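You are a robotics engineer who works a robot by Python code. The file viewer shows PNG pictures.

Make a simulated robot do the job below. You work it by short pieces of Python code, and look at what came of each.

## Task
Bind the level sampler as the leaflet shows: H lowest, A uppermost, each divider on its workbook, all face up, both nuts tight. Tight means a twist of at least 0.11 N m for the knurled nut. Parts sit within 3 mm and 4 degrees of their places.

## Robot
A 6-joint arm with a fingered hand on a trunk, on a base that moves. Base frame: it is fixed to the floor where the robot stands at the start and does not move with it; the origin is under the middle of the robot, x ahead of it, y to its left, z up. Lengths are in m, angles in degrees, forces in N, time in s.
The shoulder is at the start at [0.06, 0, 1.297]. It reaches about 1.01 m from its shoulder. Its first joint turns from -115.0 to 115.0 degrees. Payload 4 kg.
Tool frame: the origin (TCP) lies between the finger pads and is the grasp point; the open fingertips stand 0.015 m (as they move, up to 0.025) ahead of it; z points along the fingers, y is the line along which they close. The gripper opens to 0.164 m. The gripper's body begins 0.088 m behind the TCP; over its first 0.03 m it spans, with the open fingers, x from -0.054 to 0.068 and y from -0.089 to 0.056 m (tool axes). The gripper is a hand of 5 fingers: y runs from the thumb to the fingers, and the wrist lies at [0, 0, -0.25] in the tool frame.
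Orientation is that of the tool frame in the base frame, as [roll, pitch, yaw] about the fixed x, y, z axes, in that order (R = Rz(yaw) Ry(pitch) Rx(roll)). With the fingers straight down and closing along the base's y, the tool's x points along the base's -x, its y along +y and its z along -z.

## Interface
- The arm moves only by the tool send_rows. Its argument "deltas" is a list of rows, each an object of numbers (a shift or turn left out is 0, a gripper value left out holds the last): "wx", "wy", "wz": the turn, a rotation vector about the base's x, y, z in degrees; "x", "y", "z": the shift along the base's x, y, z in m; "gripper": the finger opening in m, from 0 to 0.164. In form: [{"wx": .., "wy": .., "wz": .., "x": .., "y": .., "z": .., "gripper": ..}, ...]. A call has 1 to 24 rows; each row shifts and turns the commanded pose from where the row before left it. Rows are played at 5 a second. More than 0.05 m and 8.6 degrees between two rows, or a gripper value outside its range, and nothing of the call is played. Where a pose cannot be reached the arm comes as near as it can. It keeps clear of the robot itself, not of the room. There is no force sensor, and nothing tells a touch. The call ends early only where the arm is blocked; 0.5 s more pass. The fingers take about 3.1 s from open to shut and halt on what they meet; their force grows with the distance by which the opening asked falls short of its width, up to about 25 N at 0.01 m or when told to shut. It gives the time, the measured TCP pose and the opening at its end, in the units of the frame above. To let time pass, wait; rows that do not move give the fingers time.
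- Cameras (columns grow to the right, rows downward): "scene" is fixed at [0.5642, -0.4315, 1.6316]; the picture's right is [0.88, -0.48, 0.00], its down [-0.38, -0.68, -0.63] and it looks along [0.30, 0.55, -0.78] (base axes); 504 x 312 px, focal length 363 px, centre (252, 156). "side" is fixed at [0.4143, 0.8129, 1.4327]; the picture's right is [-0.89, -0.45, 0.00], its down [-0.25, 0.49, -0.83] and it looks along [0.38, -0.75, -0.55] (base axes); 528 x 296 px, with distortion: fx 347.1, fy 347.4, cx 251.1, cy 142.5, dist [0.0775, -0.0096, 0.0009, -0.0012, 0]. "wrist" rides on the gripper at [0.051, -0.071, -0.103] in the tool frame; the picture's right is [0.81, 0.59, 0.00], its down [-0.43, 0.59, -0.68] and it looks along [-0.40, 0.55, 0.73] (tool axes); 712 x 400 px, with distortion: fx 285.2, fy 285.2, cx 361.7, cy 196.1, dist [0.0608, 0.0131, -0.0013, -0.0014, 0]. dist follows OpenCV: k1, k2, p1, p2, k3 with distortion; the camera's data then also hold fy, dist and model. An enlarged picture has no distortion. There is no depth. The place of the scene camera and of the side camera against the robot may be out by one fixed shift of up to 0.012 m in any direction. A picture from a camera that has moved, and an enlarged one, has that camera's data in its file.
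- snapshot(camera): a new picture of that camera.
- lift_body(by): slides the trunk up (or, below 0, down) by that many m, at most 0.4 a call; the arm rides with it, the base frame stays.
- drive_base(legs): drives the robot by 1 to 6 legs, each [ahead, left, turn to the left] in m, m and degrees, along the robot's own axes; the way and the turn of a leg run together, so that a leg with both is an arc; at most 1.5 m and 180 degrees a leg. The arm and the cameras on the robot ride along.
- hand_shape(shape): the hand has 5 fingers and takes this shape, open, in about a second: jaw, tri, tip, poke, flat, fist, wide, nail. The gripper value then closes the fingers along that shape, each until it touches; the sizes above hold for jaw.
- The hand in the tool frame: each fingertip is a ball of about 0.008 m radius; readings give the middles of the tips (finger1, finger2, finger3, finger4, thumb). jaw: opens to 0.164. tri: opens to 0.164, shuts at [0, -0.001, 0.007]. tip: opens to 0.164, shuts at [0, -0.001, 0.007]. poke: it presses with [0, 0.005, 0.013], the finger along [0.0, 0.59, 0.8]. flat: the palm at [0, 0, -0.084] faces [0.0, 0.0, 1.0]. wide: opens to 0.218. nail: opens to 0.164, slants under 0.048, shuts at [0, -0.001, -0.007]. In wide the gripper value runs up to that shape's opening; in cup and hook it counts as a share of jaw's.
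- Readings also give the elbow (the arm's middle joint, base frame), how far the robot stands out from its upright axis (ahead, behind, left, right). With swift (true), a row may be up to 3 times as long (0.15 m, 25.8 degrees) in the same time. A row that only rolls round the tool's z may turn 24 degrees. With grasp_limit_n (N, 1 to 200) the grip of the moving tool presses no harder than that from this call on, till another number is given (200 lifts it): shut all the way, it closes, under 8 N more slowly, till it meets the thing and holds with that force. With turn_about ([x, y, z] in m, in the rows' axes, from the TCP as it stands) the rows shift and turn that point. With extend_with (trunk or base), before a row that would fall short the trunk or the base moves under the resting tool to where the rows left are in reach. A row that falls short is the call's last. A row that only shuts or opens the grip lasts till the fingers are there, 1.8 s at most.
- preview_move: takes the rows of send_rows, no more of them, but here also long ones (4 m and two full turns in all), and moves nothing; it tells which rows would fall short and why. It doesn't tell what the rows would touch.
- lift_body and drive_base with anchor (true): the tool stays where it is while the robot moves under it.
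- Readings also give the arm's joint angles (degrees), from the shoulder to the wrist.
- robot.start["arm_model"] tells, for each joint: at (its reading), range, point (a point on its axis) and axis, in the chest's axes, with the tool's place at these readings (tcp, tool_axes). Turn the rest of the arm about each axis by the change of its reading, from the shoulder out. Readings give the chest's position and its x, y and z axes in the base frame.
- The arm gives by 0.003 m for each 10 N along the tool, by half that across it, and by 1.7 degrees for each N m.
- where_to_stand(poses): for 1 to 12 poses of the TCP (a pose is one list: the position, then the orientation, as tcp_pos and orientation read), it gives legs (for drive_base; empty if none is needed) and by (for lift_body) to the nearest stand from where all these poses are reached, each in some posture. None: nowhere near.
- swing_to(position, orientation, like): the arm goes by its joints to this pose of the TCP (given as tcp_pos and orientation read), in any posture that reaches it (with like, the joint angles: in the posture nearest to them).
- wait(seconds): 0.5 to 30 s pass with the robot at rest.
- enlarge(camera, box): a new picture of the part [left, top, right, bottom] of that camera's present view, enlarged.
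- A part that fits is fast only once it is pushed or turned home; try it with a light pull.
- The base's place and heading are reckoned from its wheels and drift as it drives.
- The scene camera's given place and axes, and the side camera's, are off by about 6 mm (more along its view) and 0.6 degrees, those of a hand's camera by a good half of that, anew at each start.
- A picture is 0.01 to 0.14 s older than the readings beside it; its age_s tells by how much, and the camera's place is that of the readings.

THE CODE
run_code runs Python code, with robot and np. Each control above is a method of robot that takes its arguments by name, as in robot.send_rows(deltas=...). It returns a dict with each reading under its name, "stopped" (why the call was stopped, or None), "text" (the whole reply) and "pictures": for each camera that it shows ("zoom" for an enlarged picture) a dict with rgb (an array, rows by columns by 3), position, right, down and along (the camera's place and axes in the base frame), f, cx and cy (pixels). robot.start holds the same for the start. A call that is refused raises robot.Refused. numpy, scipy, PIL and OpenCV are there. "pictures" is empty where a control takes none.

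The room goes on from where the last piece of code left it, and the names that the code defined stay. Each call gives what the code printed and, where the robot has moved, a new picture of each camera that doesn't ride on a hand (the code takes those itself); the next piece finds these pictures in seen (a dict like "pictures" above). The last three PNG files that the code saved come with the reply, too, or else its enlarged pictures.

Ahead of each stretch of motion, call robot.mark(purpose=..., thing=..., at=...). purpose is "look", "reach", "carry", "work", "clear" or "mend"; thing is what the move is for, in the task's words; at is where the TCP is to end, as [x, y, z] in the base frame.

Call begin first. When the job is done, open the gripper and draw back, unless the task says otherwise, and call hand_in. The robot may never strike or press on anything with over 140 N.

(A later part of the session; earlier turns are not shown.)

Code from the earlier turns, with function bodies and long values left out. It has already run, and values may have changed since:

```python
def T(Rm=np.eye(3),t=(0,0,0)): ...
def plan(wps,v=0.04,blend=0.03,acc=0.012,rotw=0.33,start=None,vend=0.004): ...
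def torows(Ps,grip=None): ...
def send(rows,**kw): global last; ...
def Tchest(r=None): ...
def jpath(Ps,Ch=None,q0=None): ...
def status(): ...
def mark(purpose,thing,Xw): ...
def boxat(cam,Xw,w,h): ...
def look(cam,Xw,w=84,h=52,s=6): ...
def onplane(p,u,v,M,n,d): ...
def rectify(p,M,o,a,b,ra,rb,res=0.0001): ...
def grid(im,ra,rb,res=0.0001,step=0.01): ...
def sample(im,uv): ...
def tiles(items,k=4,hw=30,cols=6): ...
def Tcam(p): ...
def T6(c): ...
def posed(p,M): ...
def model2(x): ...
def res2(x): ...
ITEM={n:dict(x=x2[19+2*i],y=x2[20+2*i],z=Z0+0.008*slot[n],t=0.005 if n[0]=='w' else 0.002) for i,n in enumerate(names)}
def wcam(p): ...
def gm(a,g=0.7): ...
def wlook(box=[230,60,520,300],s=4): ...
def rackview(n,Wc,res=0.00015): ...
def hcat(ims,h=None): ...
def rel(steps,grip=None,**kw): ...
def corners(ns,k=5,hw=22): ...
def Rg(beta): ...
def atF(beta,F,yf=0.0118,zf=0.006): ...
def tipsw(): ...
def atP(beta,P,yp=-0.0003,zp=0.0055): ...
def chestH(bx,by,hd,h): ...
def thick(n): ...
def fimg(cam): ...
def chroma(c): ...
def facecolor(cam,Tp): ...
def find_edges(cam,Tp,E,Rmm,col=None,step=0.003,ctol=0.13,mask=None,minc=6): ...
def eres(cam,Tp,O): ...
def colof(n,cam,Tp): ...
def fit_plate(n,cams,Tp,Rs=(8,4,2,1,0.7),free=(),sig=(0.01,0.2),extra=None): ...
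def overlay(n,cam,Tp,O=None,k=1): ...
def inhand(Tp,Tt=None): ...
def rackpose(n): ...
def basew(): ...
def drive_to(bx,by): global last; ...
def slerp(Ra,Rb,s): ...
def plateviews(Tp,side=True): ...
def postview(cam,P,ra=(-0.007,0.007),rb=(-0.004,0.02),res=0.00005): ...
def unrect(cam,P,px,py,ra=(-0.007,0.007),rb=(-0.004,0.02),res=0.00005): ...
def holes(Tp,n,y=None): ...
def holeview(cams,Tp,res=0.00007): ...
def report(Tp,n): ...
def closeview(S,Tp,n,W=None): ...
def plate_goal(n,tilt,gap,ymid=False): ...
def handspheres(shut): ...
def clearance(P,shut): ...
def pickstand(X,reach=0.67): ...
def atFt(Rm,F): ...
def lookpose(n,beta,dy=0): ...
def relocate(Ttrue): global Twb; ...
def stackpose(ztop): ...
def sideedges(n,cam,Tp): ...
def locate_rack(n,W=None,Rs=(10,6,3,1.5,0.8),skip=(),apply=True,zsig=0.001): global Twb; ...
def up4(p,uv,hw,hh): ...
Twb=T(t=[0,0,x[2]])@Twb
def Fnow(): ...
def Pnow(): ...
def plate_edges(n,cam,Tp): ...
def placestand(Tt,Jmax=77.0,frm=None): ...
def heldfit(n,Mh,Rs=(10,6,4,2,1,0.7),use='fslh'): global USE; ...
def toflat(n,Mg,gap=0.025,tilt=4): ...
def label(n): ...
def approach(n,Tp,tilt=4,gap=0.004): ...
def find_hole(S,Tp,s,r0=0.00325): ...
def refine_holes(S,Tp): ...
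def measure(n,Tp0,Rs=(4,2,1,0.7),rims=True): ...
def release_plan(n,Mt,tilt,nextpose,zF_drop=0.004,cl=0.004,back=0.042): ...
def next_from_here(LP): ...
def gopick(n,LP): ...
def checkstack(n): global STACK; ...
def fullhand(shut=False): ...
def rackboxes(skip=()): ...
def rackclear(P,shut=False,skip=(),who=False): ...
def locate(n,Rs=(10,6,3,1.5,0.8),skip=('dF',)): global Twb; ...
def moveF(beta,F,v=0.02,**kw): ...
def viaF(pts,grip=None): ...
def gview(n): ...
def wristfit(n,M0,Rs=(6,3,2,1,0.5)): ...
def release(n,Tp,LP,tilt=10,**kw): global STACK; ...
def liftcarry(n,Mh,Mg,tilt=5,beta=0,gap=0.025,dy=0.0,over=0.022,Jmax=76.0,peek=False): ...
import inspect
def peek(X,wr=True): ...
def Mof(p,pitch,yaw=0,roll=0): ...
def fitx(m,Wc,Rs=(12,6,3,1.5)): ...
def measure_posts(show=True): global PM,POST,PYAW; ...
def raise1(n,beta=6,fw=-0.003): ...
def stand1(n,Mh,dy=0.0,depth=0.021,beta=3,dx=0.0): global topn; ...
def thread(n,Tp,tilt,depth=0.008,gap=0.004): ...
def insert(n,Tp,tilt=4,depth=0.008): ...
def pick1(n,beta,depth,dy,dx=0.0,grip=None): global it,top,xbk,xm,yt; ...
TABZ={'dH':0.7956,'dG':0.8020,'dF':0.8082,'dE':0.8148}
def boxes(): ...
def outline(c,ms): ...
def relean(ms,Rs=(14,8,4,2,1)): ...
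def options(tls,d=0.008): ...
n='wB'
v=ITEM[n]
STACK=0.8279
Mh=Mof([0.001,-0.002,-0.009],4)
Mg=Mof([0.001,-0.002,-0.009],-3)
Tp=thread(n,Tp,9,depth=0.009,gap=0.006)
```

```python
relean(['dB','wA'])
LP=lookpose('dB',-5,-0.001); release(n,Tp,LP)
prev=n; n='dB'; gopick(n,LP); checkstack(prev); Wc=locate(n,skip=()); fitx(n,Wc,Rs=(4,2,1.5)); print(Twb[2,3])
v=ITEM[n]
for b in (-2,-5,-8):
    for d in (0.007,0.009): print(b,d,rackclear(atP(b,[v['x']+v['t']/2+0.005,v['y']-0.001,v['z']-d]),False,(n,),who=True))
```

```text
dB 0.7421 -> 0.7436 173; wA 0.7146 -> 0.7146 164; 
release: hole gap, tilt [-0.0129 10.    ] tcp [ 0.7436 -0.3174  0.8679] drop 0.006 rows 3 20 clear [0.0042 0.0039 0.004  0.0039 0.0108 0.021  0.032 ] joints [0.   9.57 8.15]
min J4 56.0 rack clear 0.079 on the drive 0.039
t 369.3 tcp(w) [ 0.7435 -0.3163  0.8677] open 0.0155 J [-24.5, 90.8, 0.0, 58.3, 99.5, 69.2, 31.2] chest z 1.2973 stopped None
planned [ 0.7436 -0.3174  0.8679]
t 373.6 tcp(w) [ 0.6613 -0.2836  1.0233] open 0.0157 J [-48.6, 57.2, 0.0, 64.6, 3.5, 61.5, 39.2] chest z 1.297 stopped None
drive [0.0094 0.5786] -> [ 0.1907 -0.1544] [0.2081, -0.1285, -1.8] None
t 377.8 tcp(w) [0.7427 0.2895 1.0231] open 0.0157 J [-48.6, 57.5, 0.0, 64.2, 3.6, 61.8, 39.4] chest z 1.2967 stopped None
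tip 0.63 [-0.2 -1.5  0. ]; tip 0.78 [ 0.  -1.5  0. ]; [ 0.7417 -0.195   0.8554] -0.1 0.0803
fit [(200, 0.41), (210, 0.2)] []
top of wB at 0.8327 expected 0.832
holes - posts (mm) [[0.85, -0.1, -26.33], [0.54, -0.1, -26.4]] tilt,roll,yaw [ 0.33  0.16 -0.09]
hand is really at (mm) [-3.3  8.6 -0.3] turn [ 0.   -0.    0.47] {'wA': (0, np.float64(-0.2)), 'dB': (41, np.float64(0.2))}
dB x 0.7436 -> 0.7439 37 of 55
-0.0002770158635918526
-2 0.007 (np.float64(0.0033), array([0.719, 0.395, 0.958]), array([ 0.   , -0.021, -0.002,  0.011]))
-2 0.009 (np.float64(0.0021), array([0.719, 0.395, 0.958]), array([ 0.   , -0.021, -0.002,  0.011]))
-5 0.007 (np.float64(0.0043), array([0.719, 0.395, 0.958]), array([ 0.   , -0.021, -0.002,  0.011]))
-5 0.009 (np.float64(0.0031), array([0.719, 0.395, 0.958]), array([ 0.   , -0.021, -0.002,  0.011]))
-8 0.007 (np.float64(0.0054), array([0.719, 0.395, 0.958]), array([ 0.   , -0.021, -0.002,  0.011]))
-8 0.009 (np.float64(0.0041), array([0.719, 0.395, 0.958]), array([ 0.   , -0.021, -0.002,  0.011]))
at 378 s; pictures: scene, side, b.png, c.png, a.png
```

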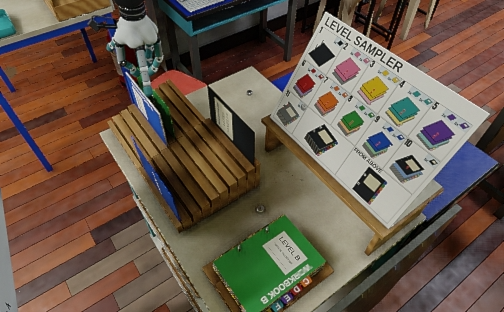

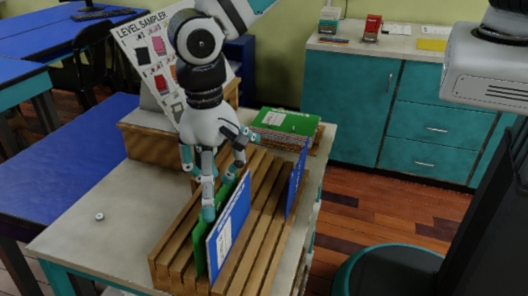

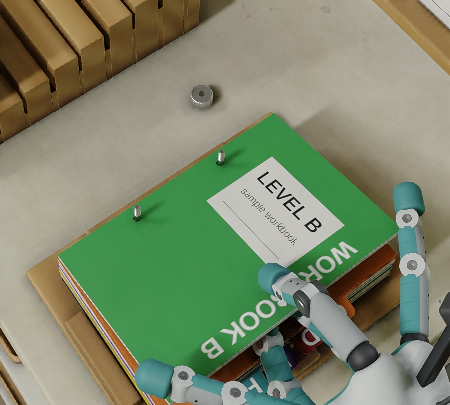

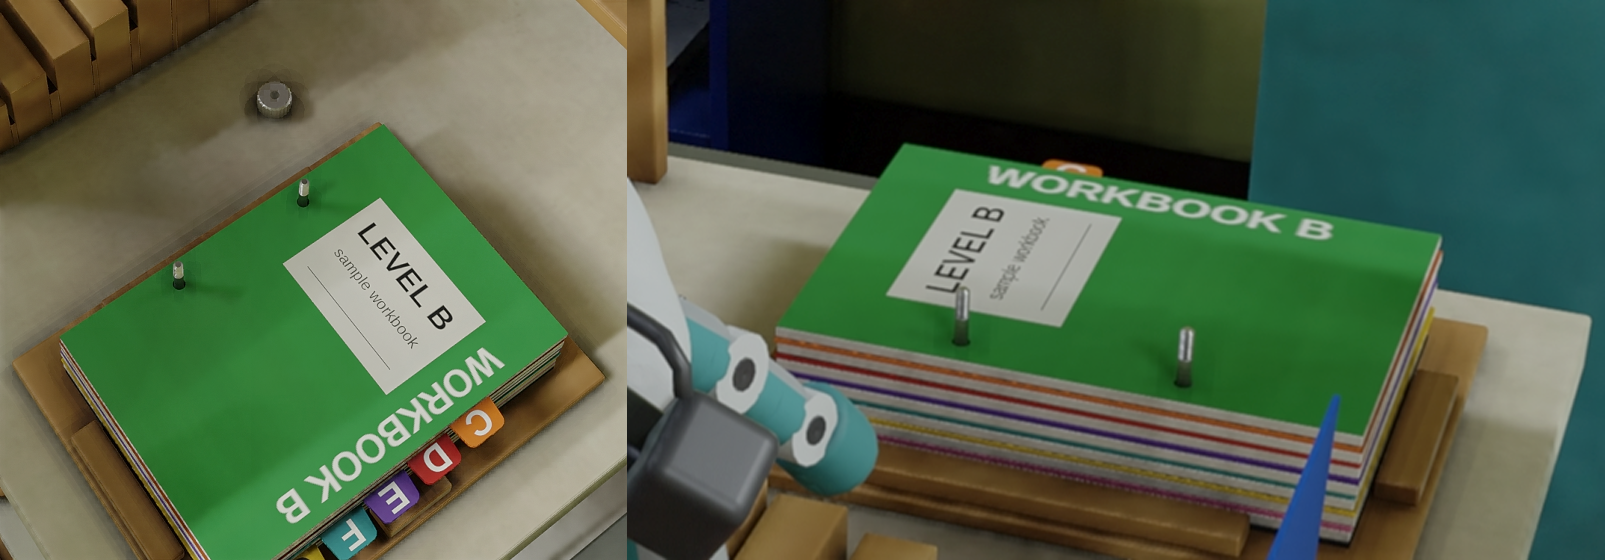

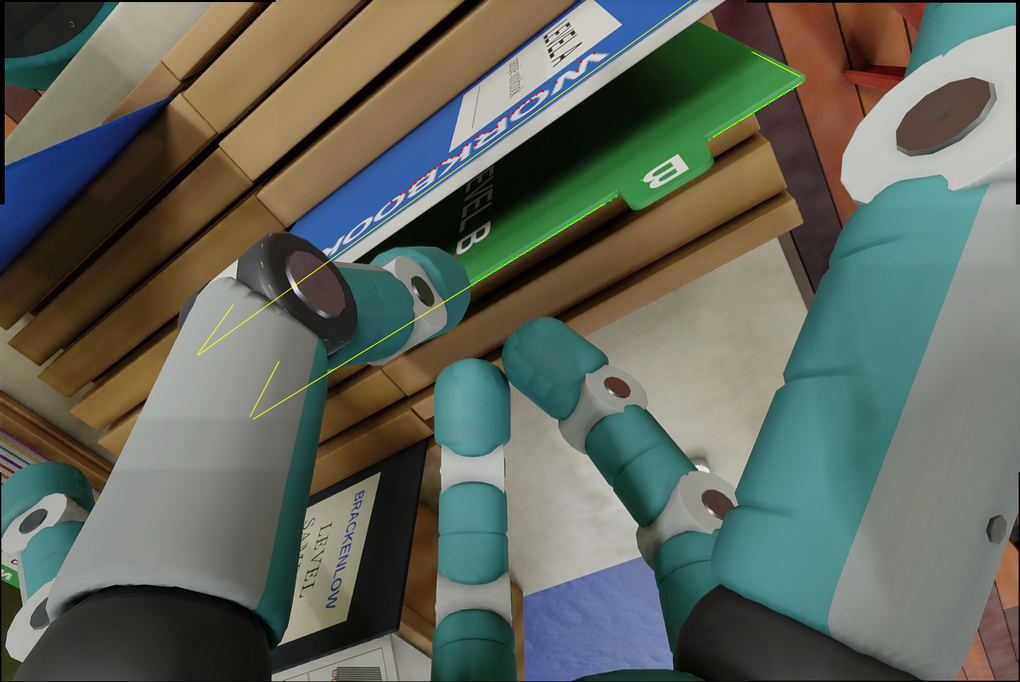

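```python
src=inspect.getsource(locate_rack).replace('abs(slot[m]-slot[n])<=3','abs(slot[m]-slot[n])<=SLR'); SLR=5; exec(src)
STACK=0.8324; ITEM['dB']['x']=0.7436
relean(['dB','wA','dA','cov'])
Twb=T(t=[0.002,-0.008,0])@Twb
Wc=locate(n,Rs=(16,10,6,3,1.5,0.8),skip=()); print(Twb[2,3]); status()
```

```text
dB 0.7436 -> 0.7434 99; wA 0.7146 -> 0.7146 173; dA 0.6266 -> 0.6267 243; cov 0.8551 -> 0.8548 161; 
hand is really at (mm) [-2.5  6.9  0.4] turn [-0.02 -0.01 -0.04] {'dA': (17, np.float64(0.0)), 'cov': (62, np.float64(0.1)), 'wA': (0, np.float64(-0.3)), 'dB': (54, np.float64(0.2))}
0.00011181181261399114
t 377.8 tcp(w) [0.7389 0.297  1.0232] open 0.0157 J [-48.6, 57.5, 0.0, 64.2, 3.6, 61.8, 39.4] chest z 1.2967 stopped None
at 378 s; pictures: a.png
```

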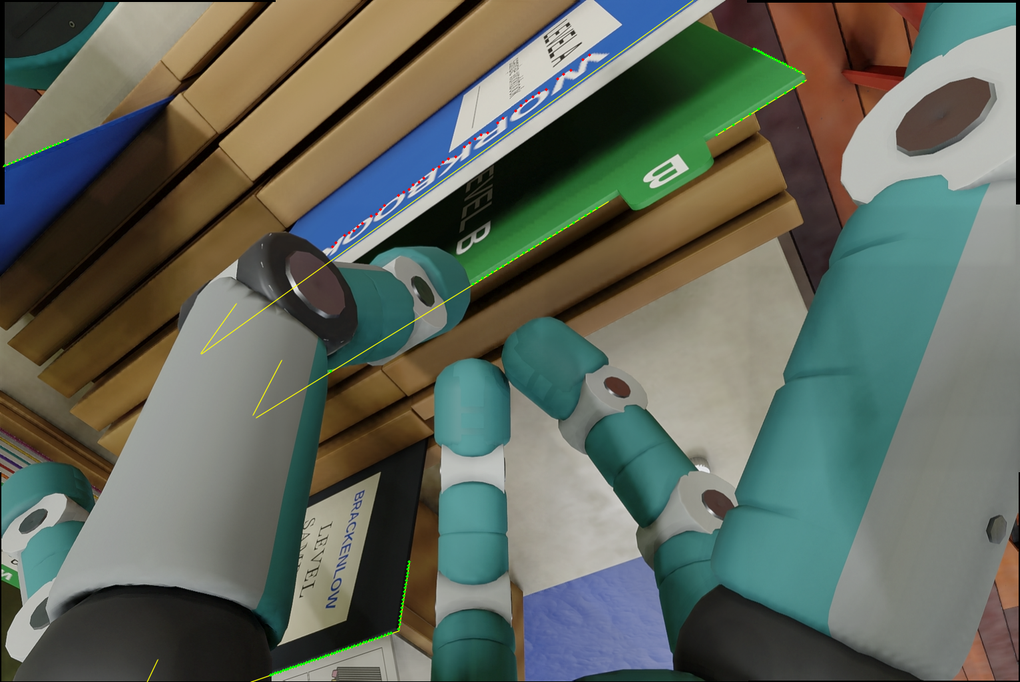

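```python
it=ITEM[n]; xm=it['x']+it['t']/2; xbk=it['x']+it['t']; top=it['z']; yt=it['y']-0.001
wp=[atP(-6,[xm+a,yt,top+b]) for a,b in [(0.000,0.022),(0.0005,0.001),(0.004,-0.008)]]
mark('reach',label(n),wp[-1][:3,3]); send(torows(plan(wp,v=[0.018,0.010,0.005],blend=0.004,vend=0.003))); status(); print(tipsw()-[xm,yt,top]); peek([xm,yt,top])
```

```text
t 379.5 tcp(w) [0.7495 0.2896 0.9628] open 0.0157 J [-47.3, 64.6, 0.0, 60.1, 4.6, 59.8, 37.8] chest z 1.2967 stopped None
[[-0.0307  0.1135  0.0115]
 [ 0.0178  0.0105 -0.0117]
 [ 0.017  -0.0085 -0.0127]
 [-0.0301 -0.1141  0.0121]
 [-0.0114 -0.0004 -0.0076]]
at 380 s; pictures: scene, side, a.png
```

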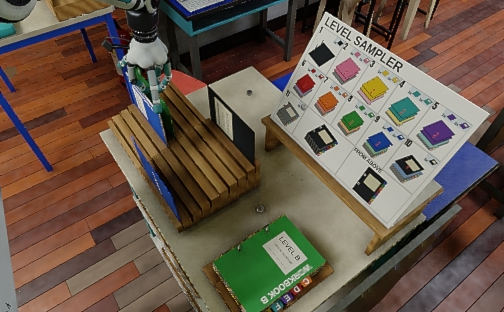

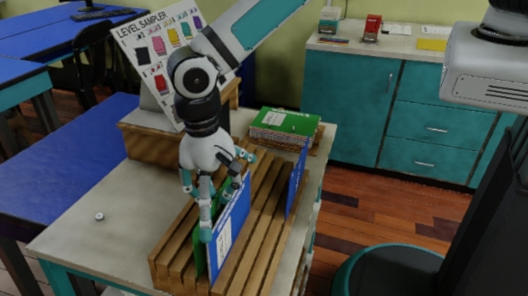

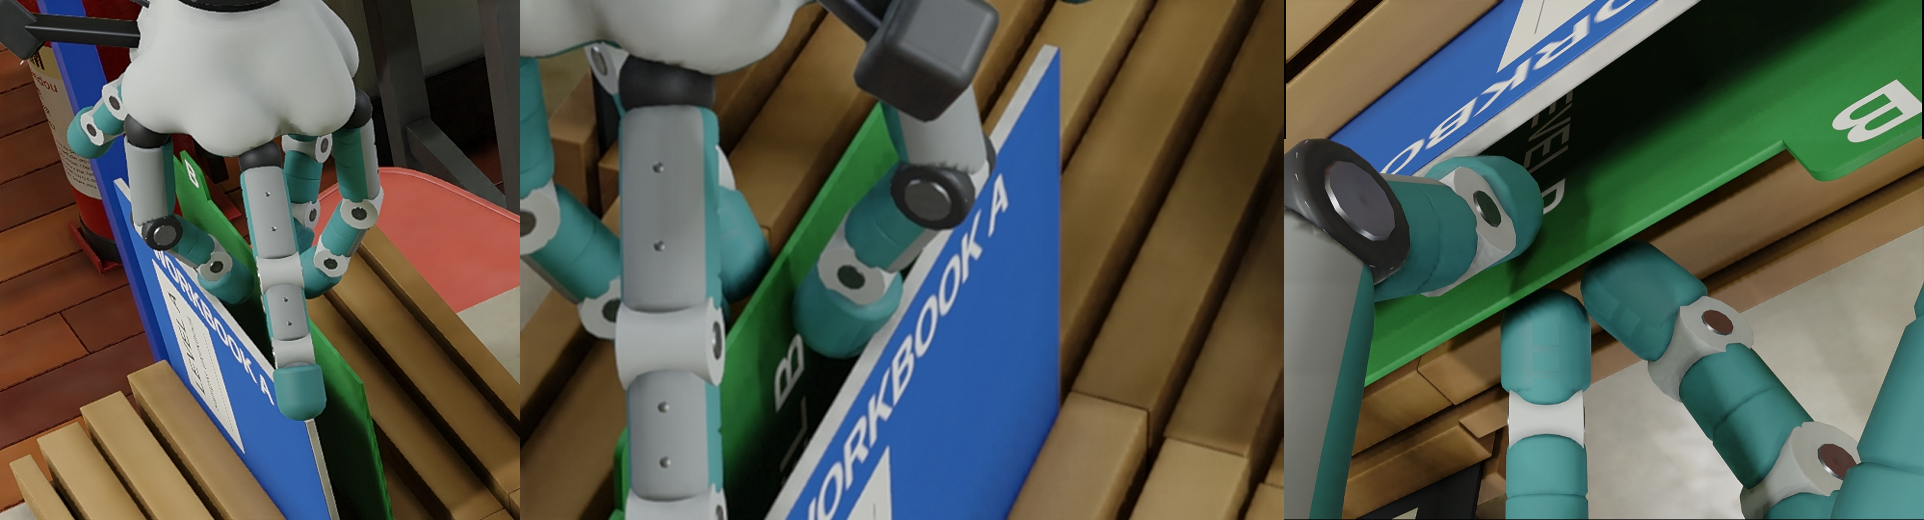

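```python
rel([(-0.001,0,-0.0005),(-0.001,0,0),(0,0,0)],grip=0.0); status(); Twb[2,3]=0
Mh=Mof([0.001,0.001,-0.004],10); Mg=Mof([0.001,0.002,-0.004],11)
Tp=liftcarry(n,Mh,Mg,tilt=7,beta=7,gap=0.028)
```

```text
t 380.6 tcp(w) [0.7492 0.2901 0.9627] open 0.0 J [-47.4, 64.5, 0.0, 60.5, 4.6, 59.5, 37.9] chest z 1.2967 stopped None
stand (np.float64(0.4089159411178129), 0.19, np.float64(-0.56), array([-7., 78., 88., 86., 72., 15.]))
lift 0.162 rows 10 margin 21.0
t 383.0 tcp(w) [0.7472 0.2888 1.1242] open 0.0 J [-50.7, 42.8, 0.0, 75.3, -5.6, 56.8, 47.1] chest z 1.2967 stopped None
drive [ 0.0477 -0.4061] -> [ 0.1858 -0.5629] [0.2392, -0.5392, -1.9] None
swing rows 18 err 0.0 margin 8.4 plate: lowest 0.883 max x 0.847 max y -0.013
t 390.3 tcp(w) [ 0.7405 -0.3246  0.9038] open 0.0 J [-7.5, 73.0, 0.0, 92.3, 86.0, 72.5, 15.3] chest z 1.2967 stopped None
[[0.0895, -0.0291, 0.0046], [0.006, 0.0075, 0.0078], [-0.0056, 0.0067, 0.0077], [-0.0889, -0.0288, 0.005], [0.0, -0.004, 0.005]]
fit [(183, 0.27), (210, 0.37)] []
hole rims vs model (mm) [[-0.52, 0.03], [-0.29, -0.13]] [(np.float64(6.48), 32), (np.float64(6.6), 43)]
holes - posts (mm) [[-5.15, -7.31, 25.4], [-5.47, -8.04, 24.46]] tilt,roll,yaw [-8.64  0.83 -0.56]
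in hand: fore-edge middle [-0.0052  0.0052 -0.0113] turn xyz [9.36 0.45 1.02]
at 390 s; pictures: scene, side, a.png
```

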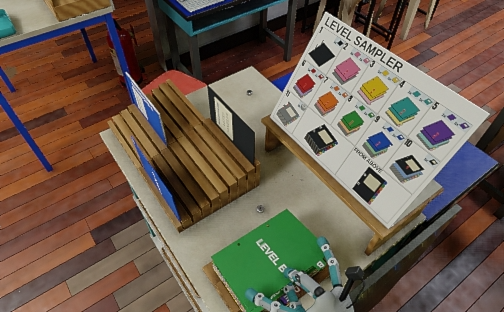

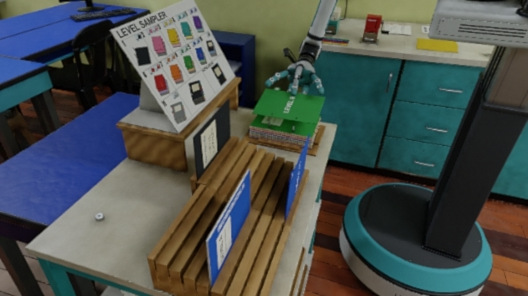

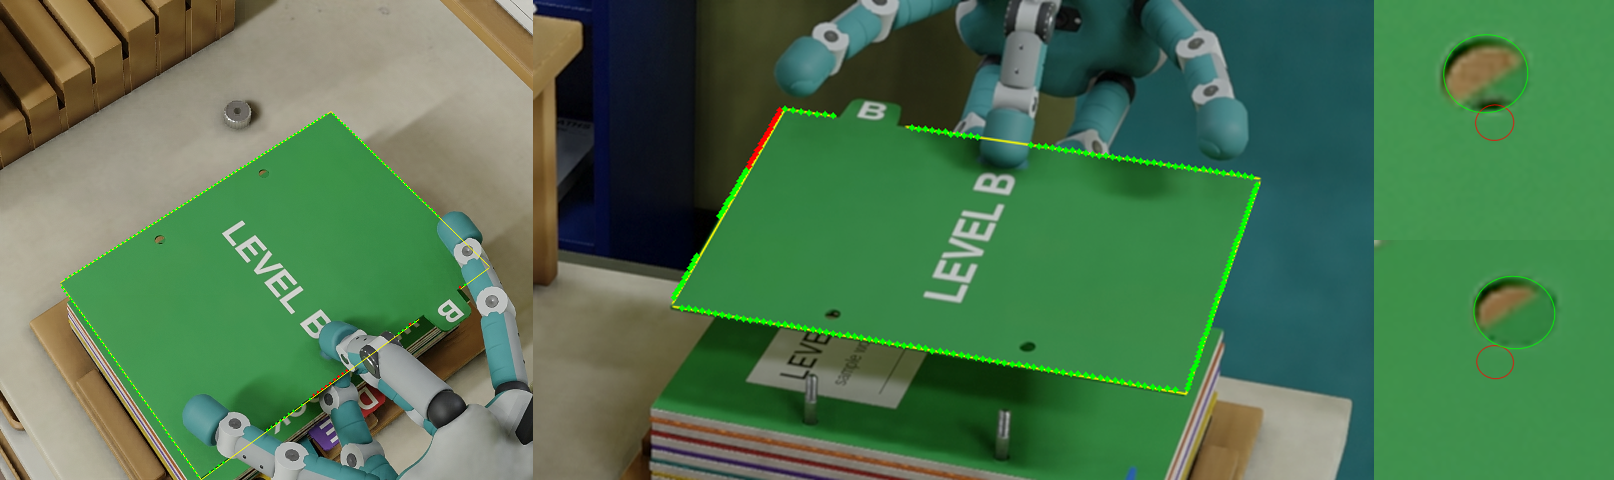

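```python
options((7,8,9,10),0.007)
Tp=thread(n,Tp,8.5,depth=0.007)
```

```text
7 [-8.2 80.1 84.6 86.7 73.9 14.9] 0.0048 0.001
8 [-8.4 79.2 85.5 86.5 72.9 15.1] 0.0071 0.0033
9 [-8.6 78.2 86.4 86.4 71.9 15.3] 0.0095 0.0057
10 [-8.8 77.2 87.3 86.3 70.9 15.5] 0.0118 0.0081
rows 3 margin 8.6 clear 0.0193
t 391.4 tcp(w) [ 0.7452 -0.3172  0.8827] open 0.0 J [-8.3, 76.6, 0.0, 88.3, 86.3, 72.4, 15.1] chest z 1.2967 stopped None
fit [(184, 0.24), (207, 0.59)] []
hole rims vs model (mm) [[-0.4, 0.09], [-0.23, 0.04]] [(np.float64(6.41), 42), (np.float64(6.4), 40)]
holes - posts (mm) [[-1.13, -0.27, 3.76], [-1.45, -0.43, 2.89]] tilt,roll,yaw [-8.92  0.76 -0.15]
clear 0.008
t 393.5 tcp(w) [ 0.7464 -0.3168  0.8715] open 0.0 J [-8.3, 78.6, 0.0, 86.4, 86.6, 72.5, 14.3] chest z 1.2967 stopped None
fit [(187, 0.28), (210, 0.56)] []
holes - posts (mm) [[0.56, -0.07, -8.56], [0.18, -0.59, -11.59]] tilt,roll,yaw [-9.84  2.32 -0.27]
at 393 s; pictures: scene, side, b.png, a.png
```

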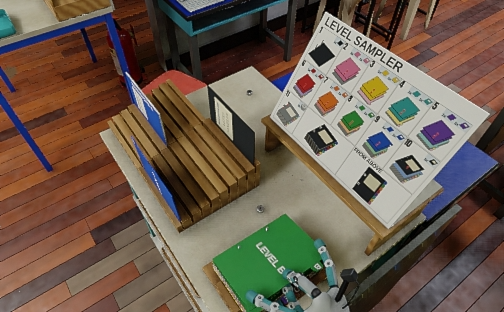

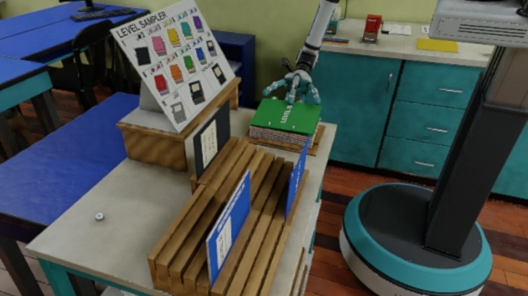

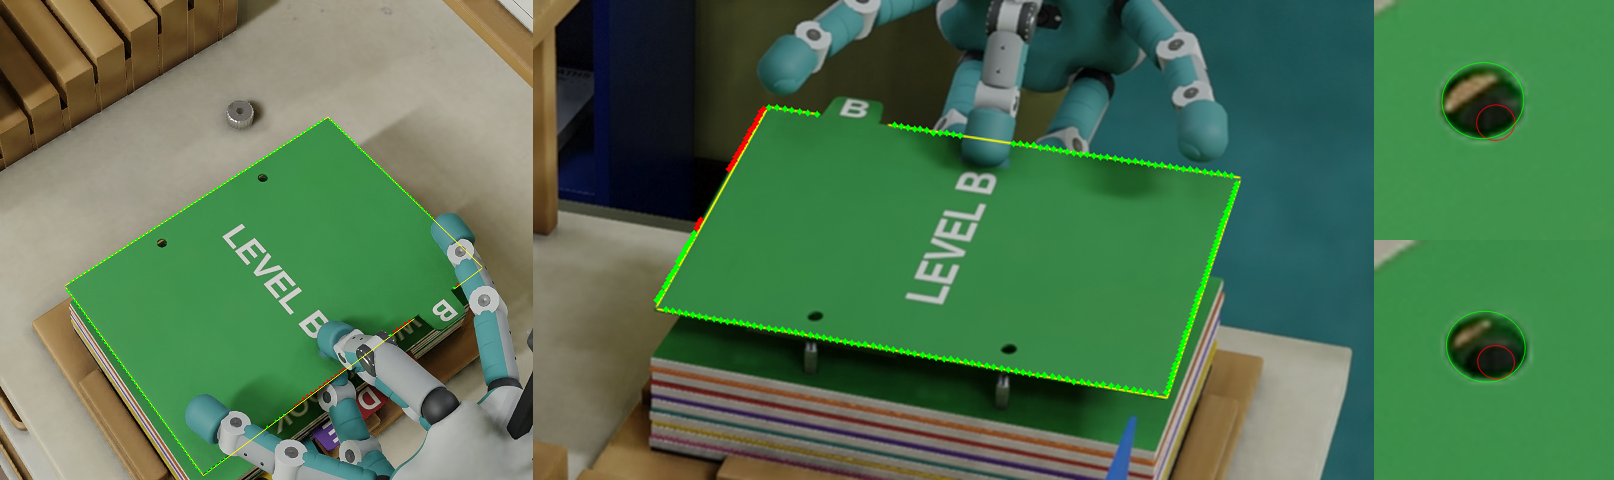

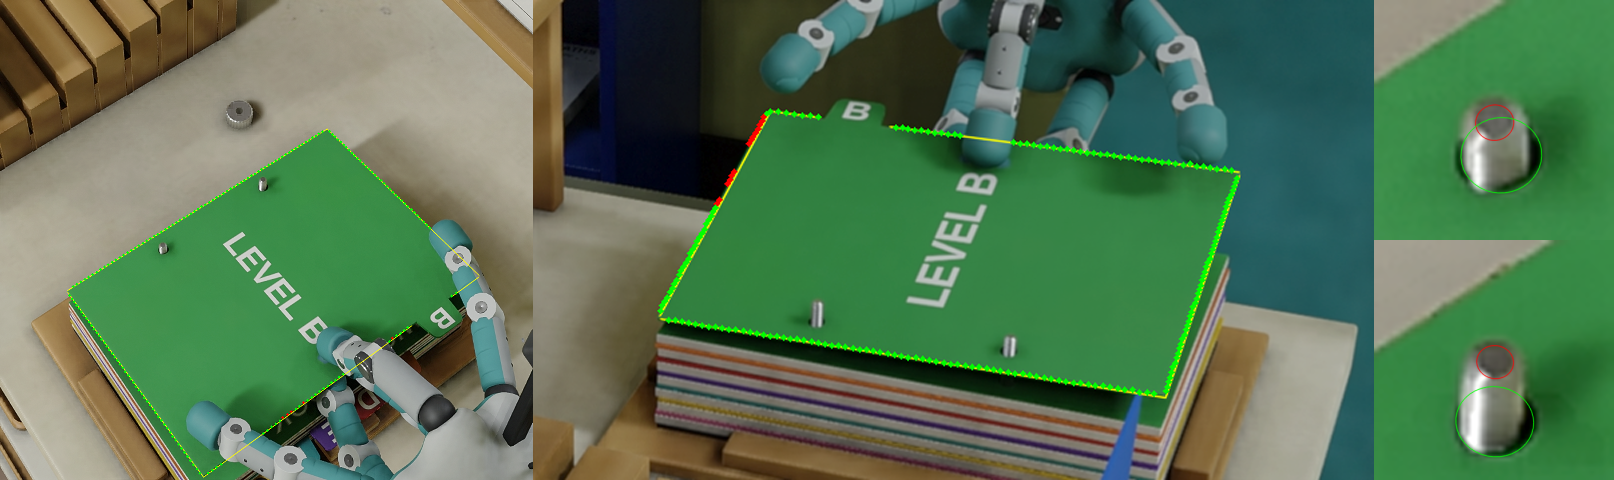

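```python
LP=lookpose('wA',3,-0.001); release(n,Tp,LP); TABZ['dB']=STACK
prev=n; n='wA'; relean(['wA']); gopick(n,LP); checkstack(prev); Wc=locate(n,Rs=(16,10,6,3,1.5,0.8),skip=()); fitx(n,Wc,Rs=(4,2,1.5)); print(Twb[2,3])
```

```text
release: hole gap, tilt [-0.0099 10.    ] tcp [ 0.7457 -0.3165  0.8722] drop 0.007 rows 2 19 clear [0.0043 0.0038 0.0075 0.0156 0.025  0.0388 0.0569] joints [0.   8.46 7.43]
min J4 72.0 rack clear 0.079 on the drive 0.038
t 395.4 tcp(w) [ 0.7467 -0.3177  0.8709] open 0.0146 J [-8.4, 78.3, 0.0, 86.8, 86.9, 72.3, 11.8] chest z 1.2967 stopped None
planned [ 0.7457 -0.3165  0.8722]
t 399.5 tcp(w) [ 0.7508 -0.1307  1.0133] open 0.0146 J [-48.6, 53.6, 0.0, 73.1, -2.4, 51.2, 43.3] chest z 1.2965 stopped None
wA 0.7146 -> 0.7147 140; 
drive [-0.086   0.4126] -> [ 0.1574 -0.1481] [0.1751, -0.1284, -1.9] None
t 403.1 tcp(w) [0.7168 0.2818 1.0118] open 0.0146 J [-48.6, 53.6, 0.0, 73.0, -2.3, 51.1, 43.3] chest z 1.2963 stopped None
tip 0.71 [-0.15 -1.5   0.  ]; tip 0.65 [ 0.05 -1.5   0.  ]; [ 0.7417 -0.195   0.8554] -0.1 0.0803
fit [(199, 0.17), (162, 0.19)] []
top of dB at 0.8345 expected 0.834
holes - posts (mm) [[0.97, -0.28, -22.65], [0.66, -0.05, -22.35]] tilt,roll,yaw [-0.   -0.1   0.07]
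hand is really at (mm) [ 3.6 12.5 -0.3] turn [ 0.   -0.05  0.12] {'dA': (15, np.float64(-0.2)), 'cov': (62, np.float64(-0.2)), 'wA': (55, np.float64(0.5))}
wA x 0.7147 -> 0.7152 54 of 54
-0.0002986145986395825
at 403 s; pictures: scene, side, b.png, c.png, a.png
```

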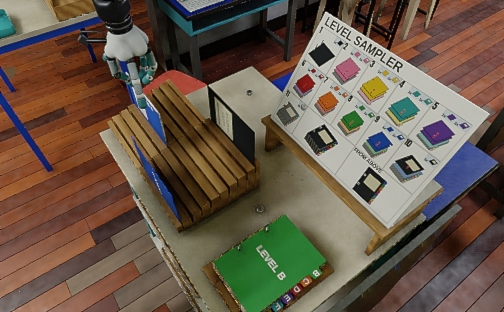

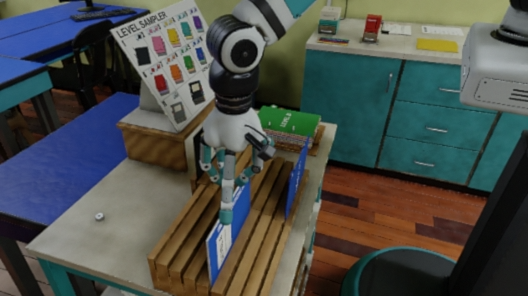

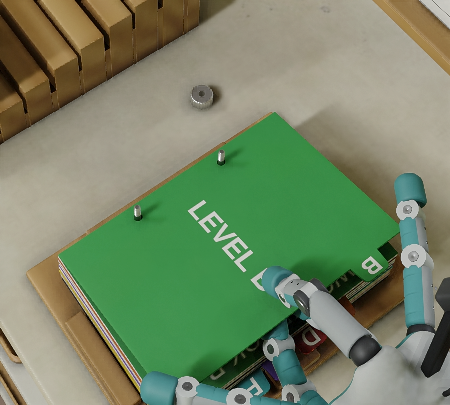

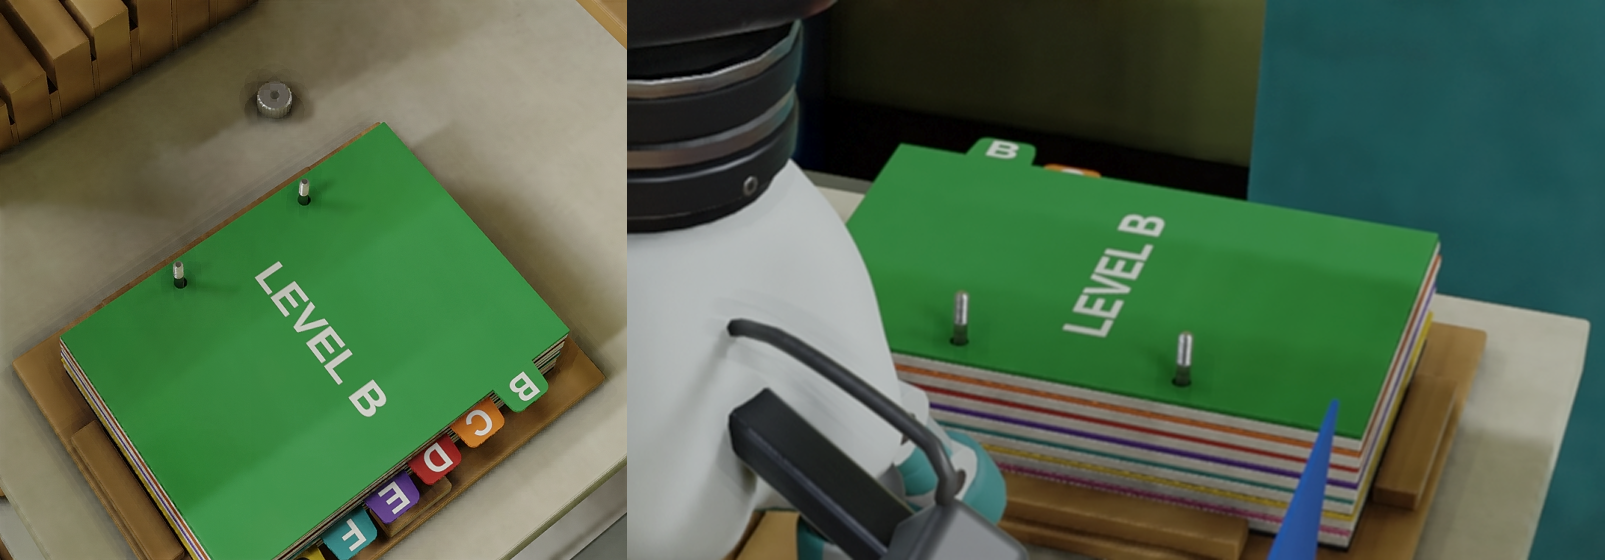

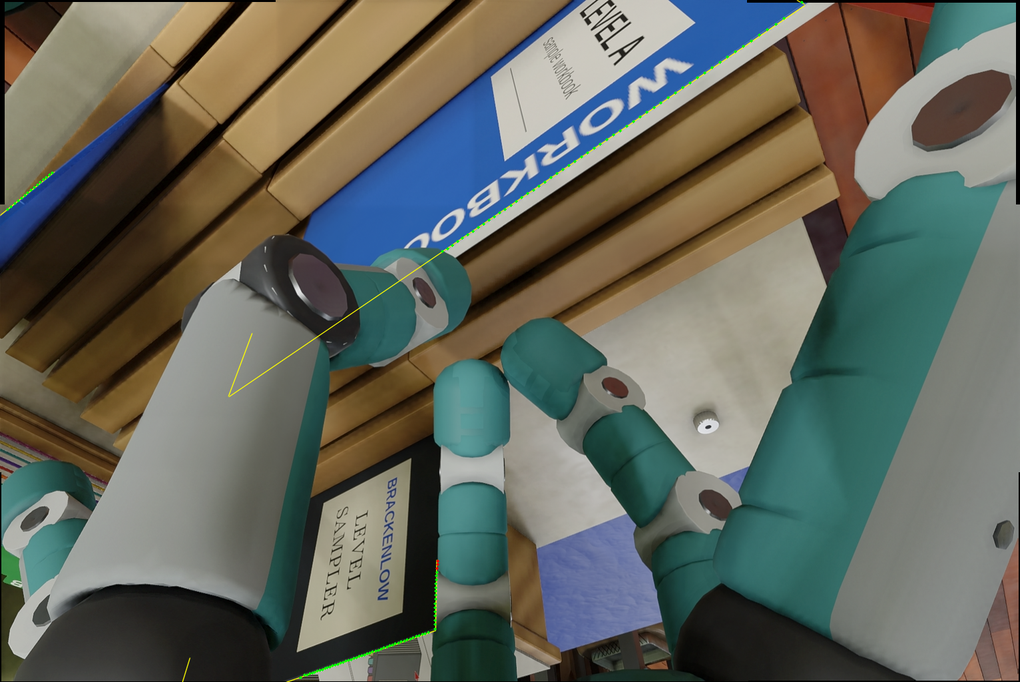

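```python
STACK=0.8343; TABZ['dB']=STACK
pick1(n,3,0.011,-0.001,grip=0.020)
```

```text
t 404.5 tcp(w) [0.7174 0.2883 0.955 ] open 0.0195 J [-48.4, 58.7, 0.0, 73.0, -2.5, 46.1, 43.4] chest z 1.2963 stopped None
[[-0.0369  0.1111  0.0063]
 [ 0.0154  0.0088 -0.0105]
 [ 0.0146 -0.0117 -0.0096]
 [-0.0378 -0.1122  0.0061]
 [-0.0175 -0.0006 -0.0114]]
at 405 s; pictures: scene, side, a.png
```

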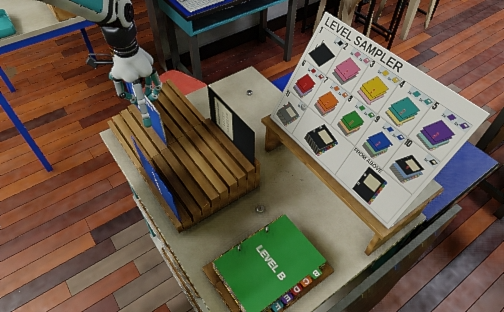

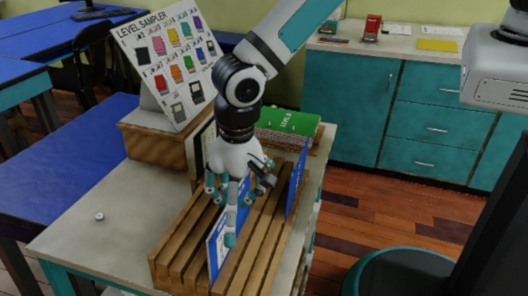

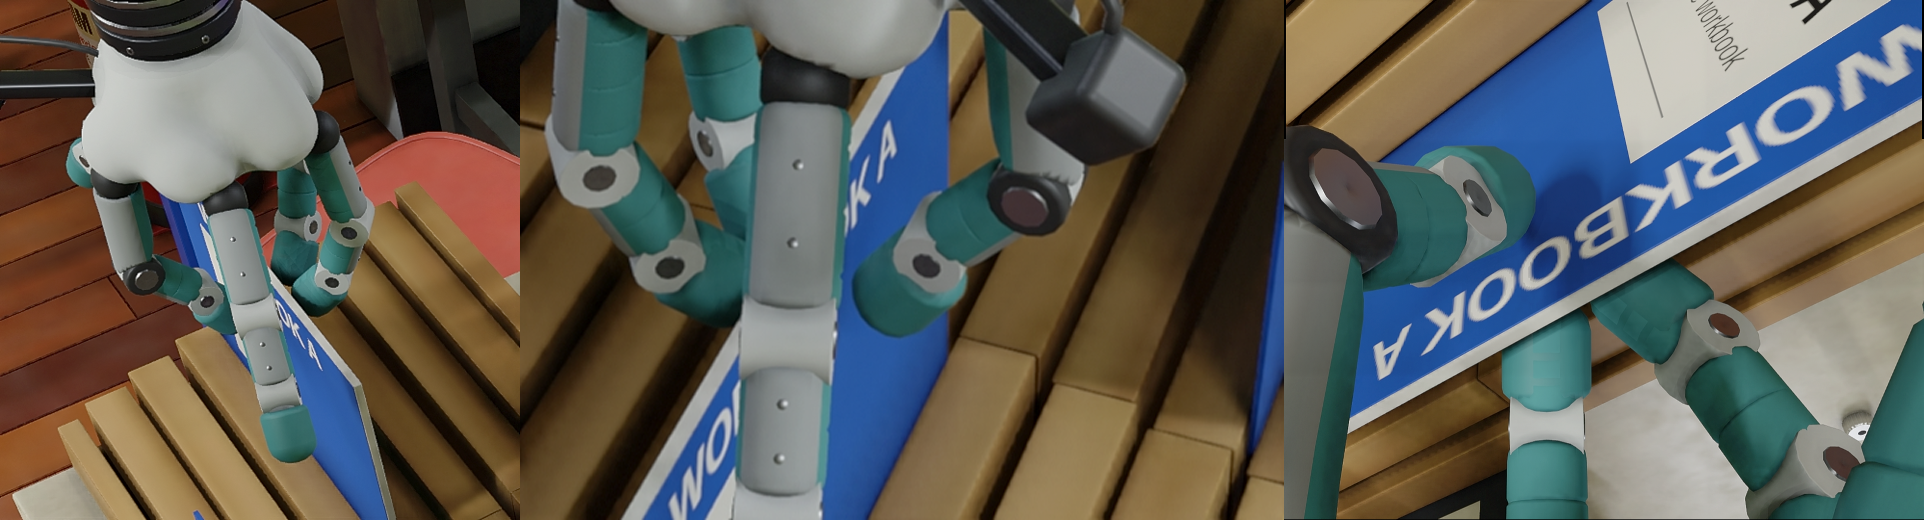

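```python
rel([(0,0.001,-0.001),(0,0,-0.0005),(0,0,0),(0,0,0)],grip=0.0); status(); Twb[2,3]=0
Mh=Mof([0.001,-0.002,-0.0065],4); Mg=Mof([0.001,-0.002,-0.0065],-1)
Tp=liftcarry(n,Mh,Mg,tilt=10,beta=4,gap=0.028)
```

```text
t 405.8 tcp(w) [0.7181 0.2888 0.9516] open 0.0019 J [-48.5, 59.0, 0.0, 72.9, -2.5, 45.9, 43.5] chest z 1.2962 stopped None
stand (np.float64(0.5607748632473222), 0.13, np.float64(-0.6964999999999998), array([-20.,  89.,  64.,  98.,  76.,  27.]))
lift 0.13 rows 7 margin 25.7
t 407.7 tcp(w) [0.7167 0.2894 1.083 ] open 0.0011 J [-48.9, 46.0, 0.0, 75.8, -3.6, 55.0, 43.7] chest z 1.2963 stopped None
drive [ 0.034  -0.5597] -> [ 0.1219 -0.7015] [0.1829, -0.6945, -2.1] None
swing rows 19 err 0.0 margin 5.3 plate: lowest 0.885 max x 0.847 max y -0.152
t 415.4 tcp(w) [ 0.7398 -0.3229  0.9068] open 0.0009 J [-20.8, 84.8, 0.0, 68.4, 98.5, 76.0, 26.6] chest z 1.2971 stopped None
[[0.0896, -0.029, 0.0049], [0.0062, 0.0067, 0.0075], [-0.005, 0.0079, 0.0078], [-0.0893, -0.0292, 0.0055], [-0.0002, -0.0061, 0.0047]]
fit [(203, 0.2), (184, 0.15)] []
hole rims vs model (mm) [[-0.23, 0.04], [-0.12, -0.08]] [(np.float64(6.38), 46), (np.float64(6.4), 47)]
holes - posts (mm) [[-10.26, -9.34, 38.75], [-11.18, 0.27, 41.47]] tilt,roll,yaw [-2.82 -2.    6.76]
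in hand: fore-edge middle [ 0.007   0.0021 -0.0112] turn xyz [ 6.08 -6.63 -2.43]
at 415 s; pictures: scene, side, a.png
```

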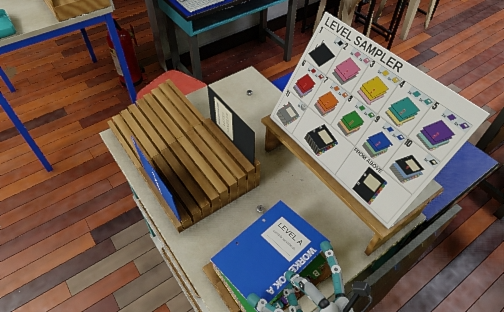

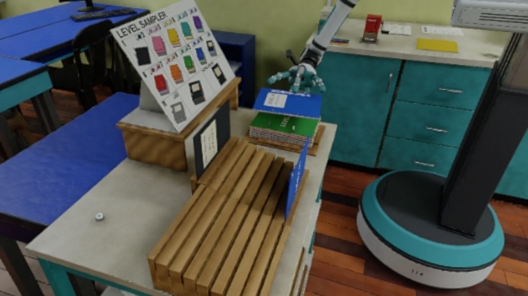

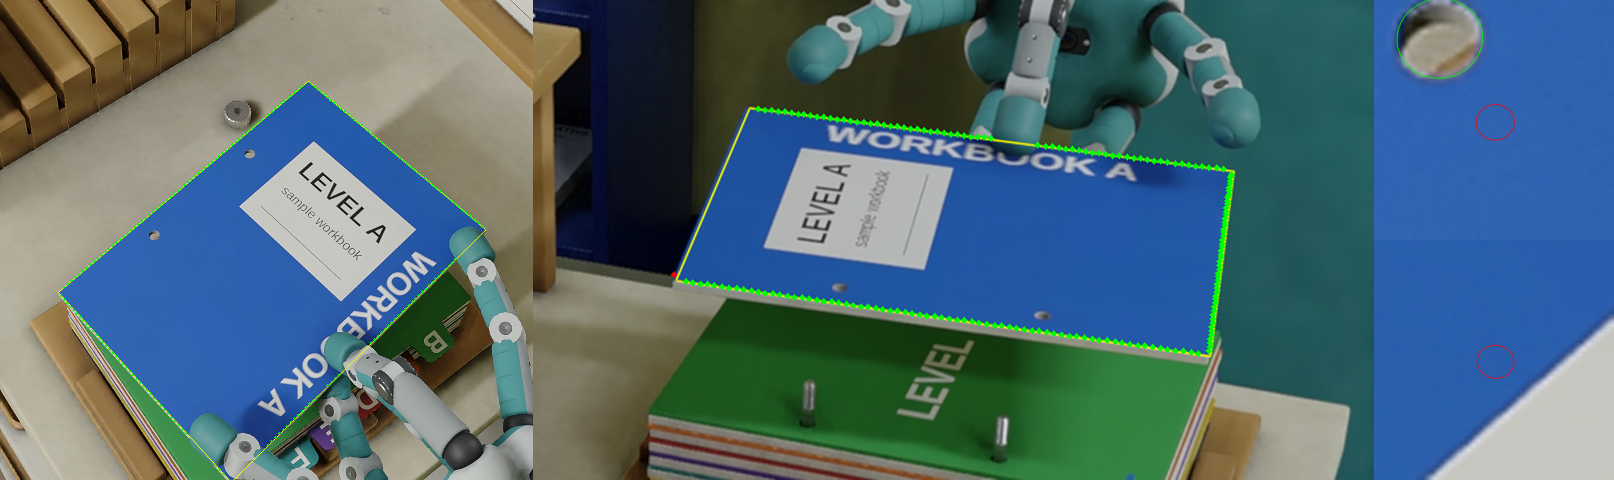

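```python
Twb=T(t=[0,-0.004,0])@Twb      # the wheels count the drive a few mm short each time
options((8,9,10,11),0.008)
Tp=thread(n,Tp,10,depth=0.008,gap=0.006)
```

```text
8 [-22.9  84.7  73.1 105.9  68.5  23.1] 0.0045 0.0009
9 [-23.   83.7  74.1 105.6  67.5  23.2] 0.0069 0.0033
10 [-23.2  82.7  75.  105.4  66.4  23.3] 0.0093 0.0056
11 [-23.4  81.7  75.8 105.1  65.4  23.4] 0.0116 0.008
rows 5 margin 5.2 clear 0.0231
t 416.9 tcp(w) [ 0.7355 -0.3211  0.8876] open 0.0006 J [-23.2, 80.1, 0.0, 77.5, 105.4, 66.2, 23.4] chest z 1.2971 stopped None
fit [(207, 0.12), (226, 0.16)] []
hole rims vs model (mm) [[-0.54, 0.14], [-0.26, 0.14]] [(np.float64(6.23), 45), (np.float64(6.28), 48)]
holes - posts (mm) [[3.16, -0.68, 5.43], [2.85, -1.05, 5.11]] tilt,roll,yaw [-9.96  0.37 -0.33]
NOT INSERTED
at 417 s; pictures: scene, side, a.png
```

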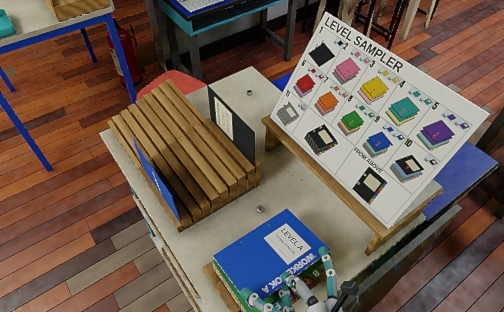

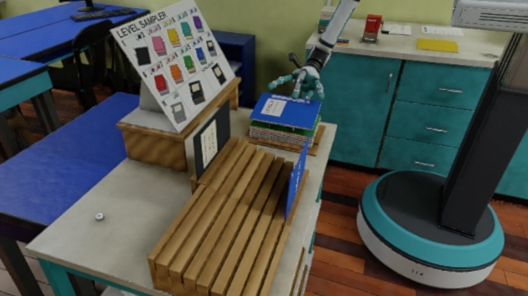

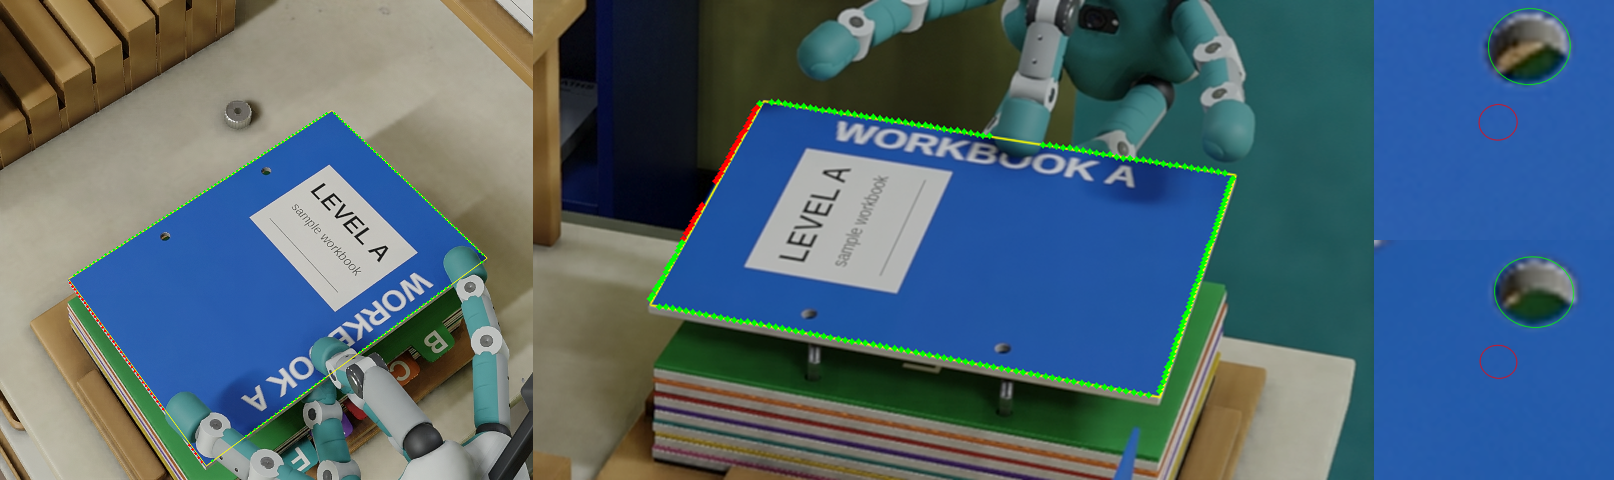

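```python
Tp=thread(n,Tp,9.5,depth=0.008,gap=0.003)
```

```text
rows 1 margin 14.1 clear 0.019
t 417.5 tcp(w) [ 0.7344 -0.3199  0.8846] open 0.0006 J [-23.3, 80.7, 0.0, 77.4, 105.9, 66.7, 22.5] chest z 1.2971 stopped None
fit [(207, 0.09), (227, 0.13)] []
hole rims vs model (mm) [[-0.58, 0.13], [-0.27, 0.13]] [(np.float64(6.21), 44), (np.float64(6.24), 47)]
holes - posts (mm) [[0.63, 0.33, 2.18], [0.31, -0.03, 2.53]] tilt,roll,yaw [-9.46 -0.11 -0.36]
clear 0.0091
t 419.3 tcp(w) [ 0.7325 -0.3191  0.8737] open 0.0006 J [-23.2, 82.4, 0.0, 75.5, 105.2, 66.7, 22.9] chest z 1.2971 stopped None
fit [(166, 0.17), (231, 0.17)] []
holes - posts (mm) [[0.31, -0.51, -8.74], [-0.0, -0.41, -8.45]] tilt,roll,yaw [-9.65 -0.1  -0.04]
at 419 s; pictures: scene, side, b.png, a.png
```

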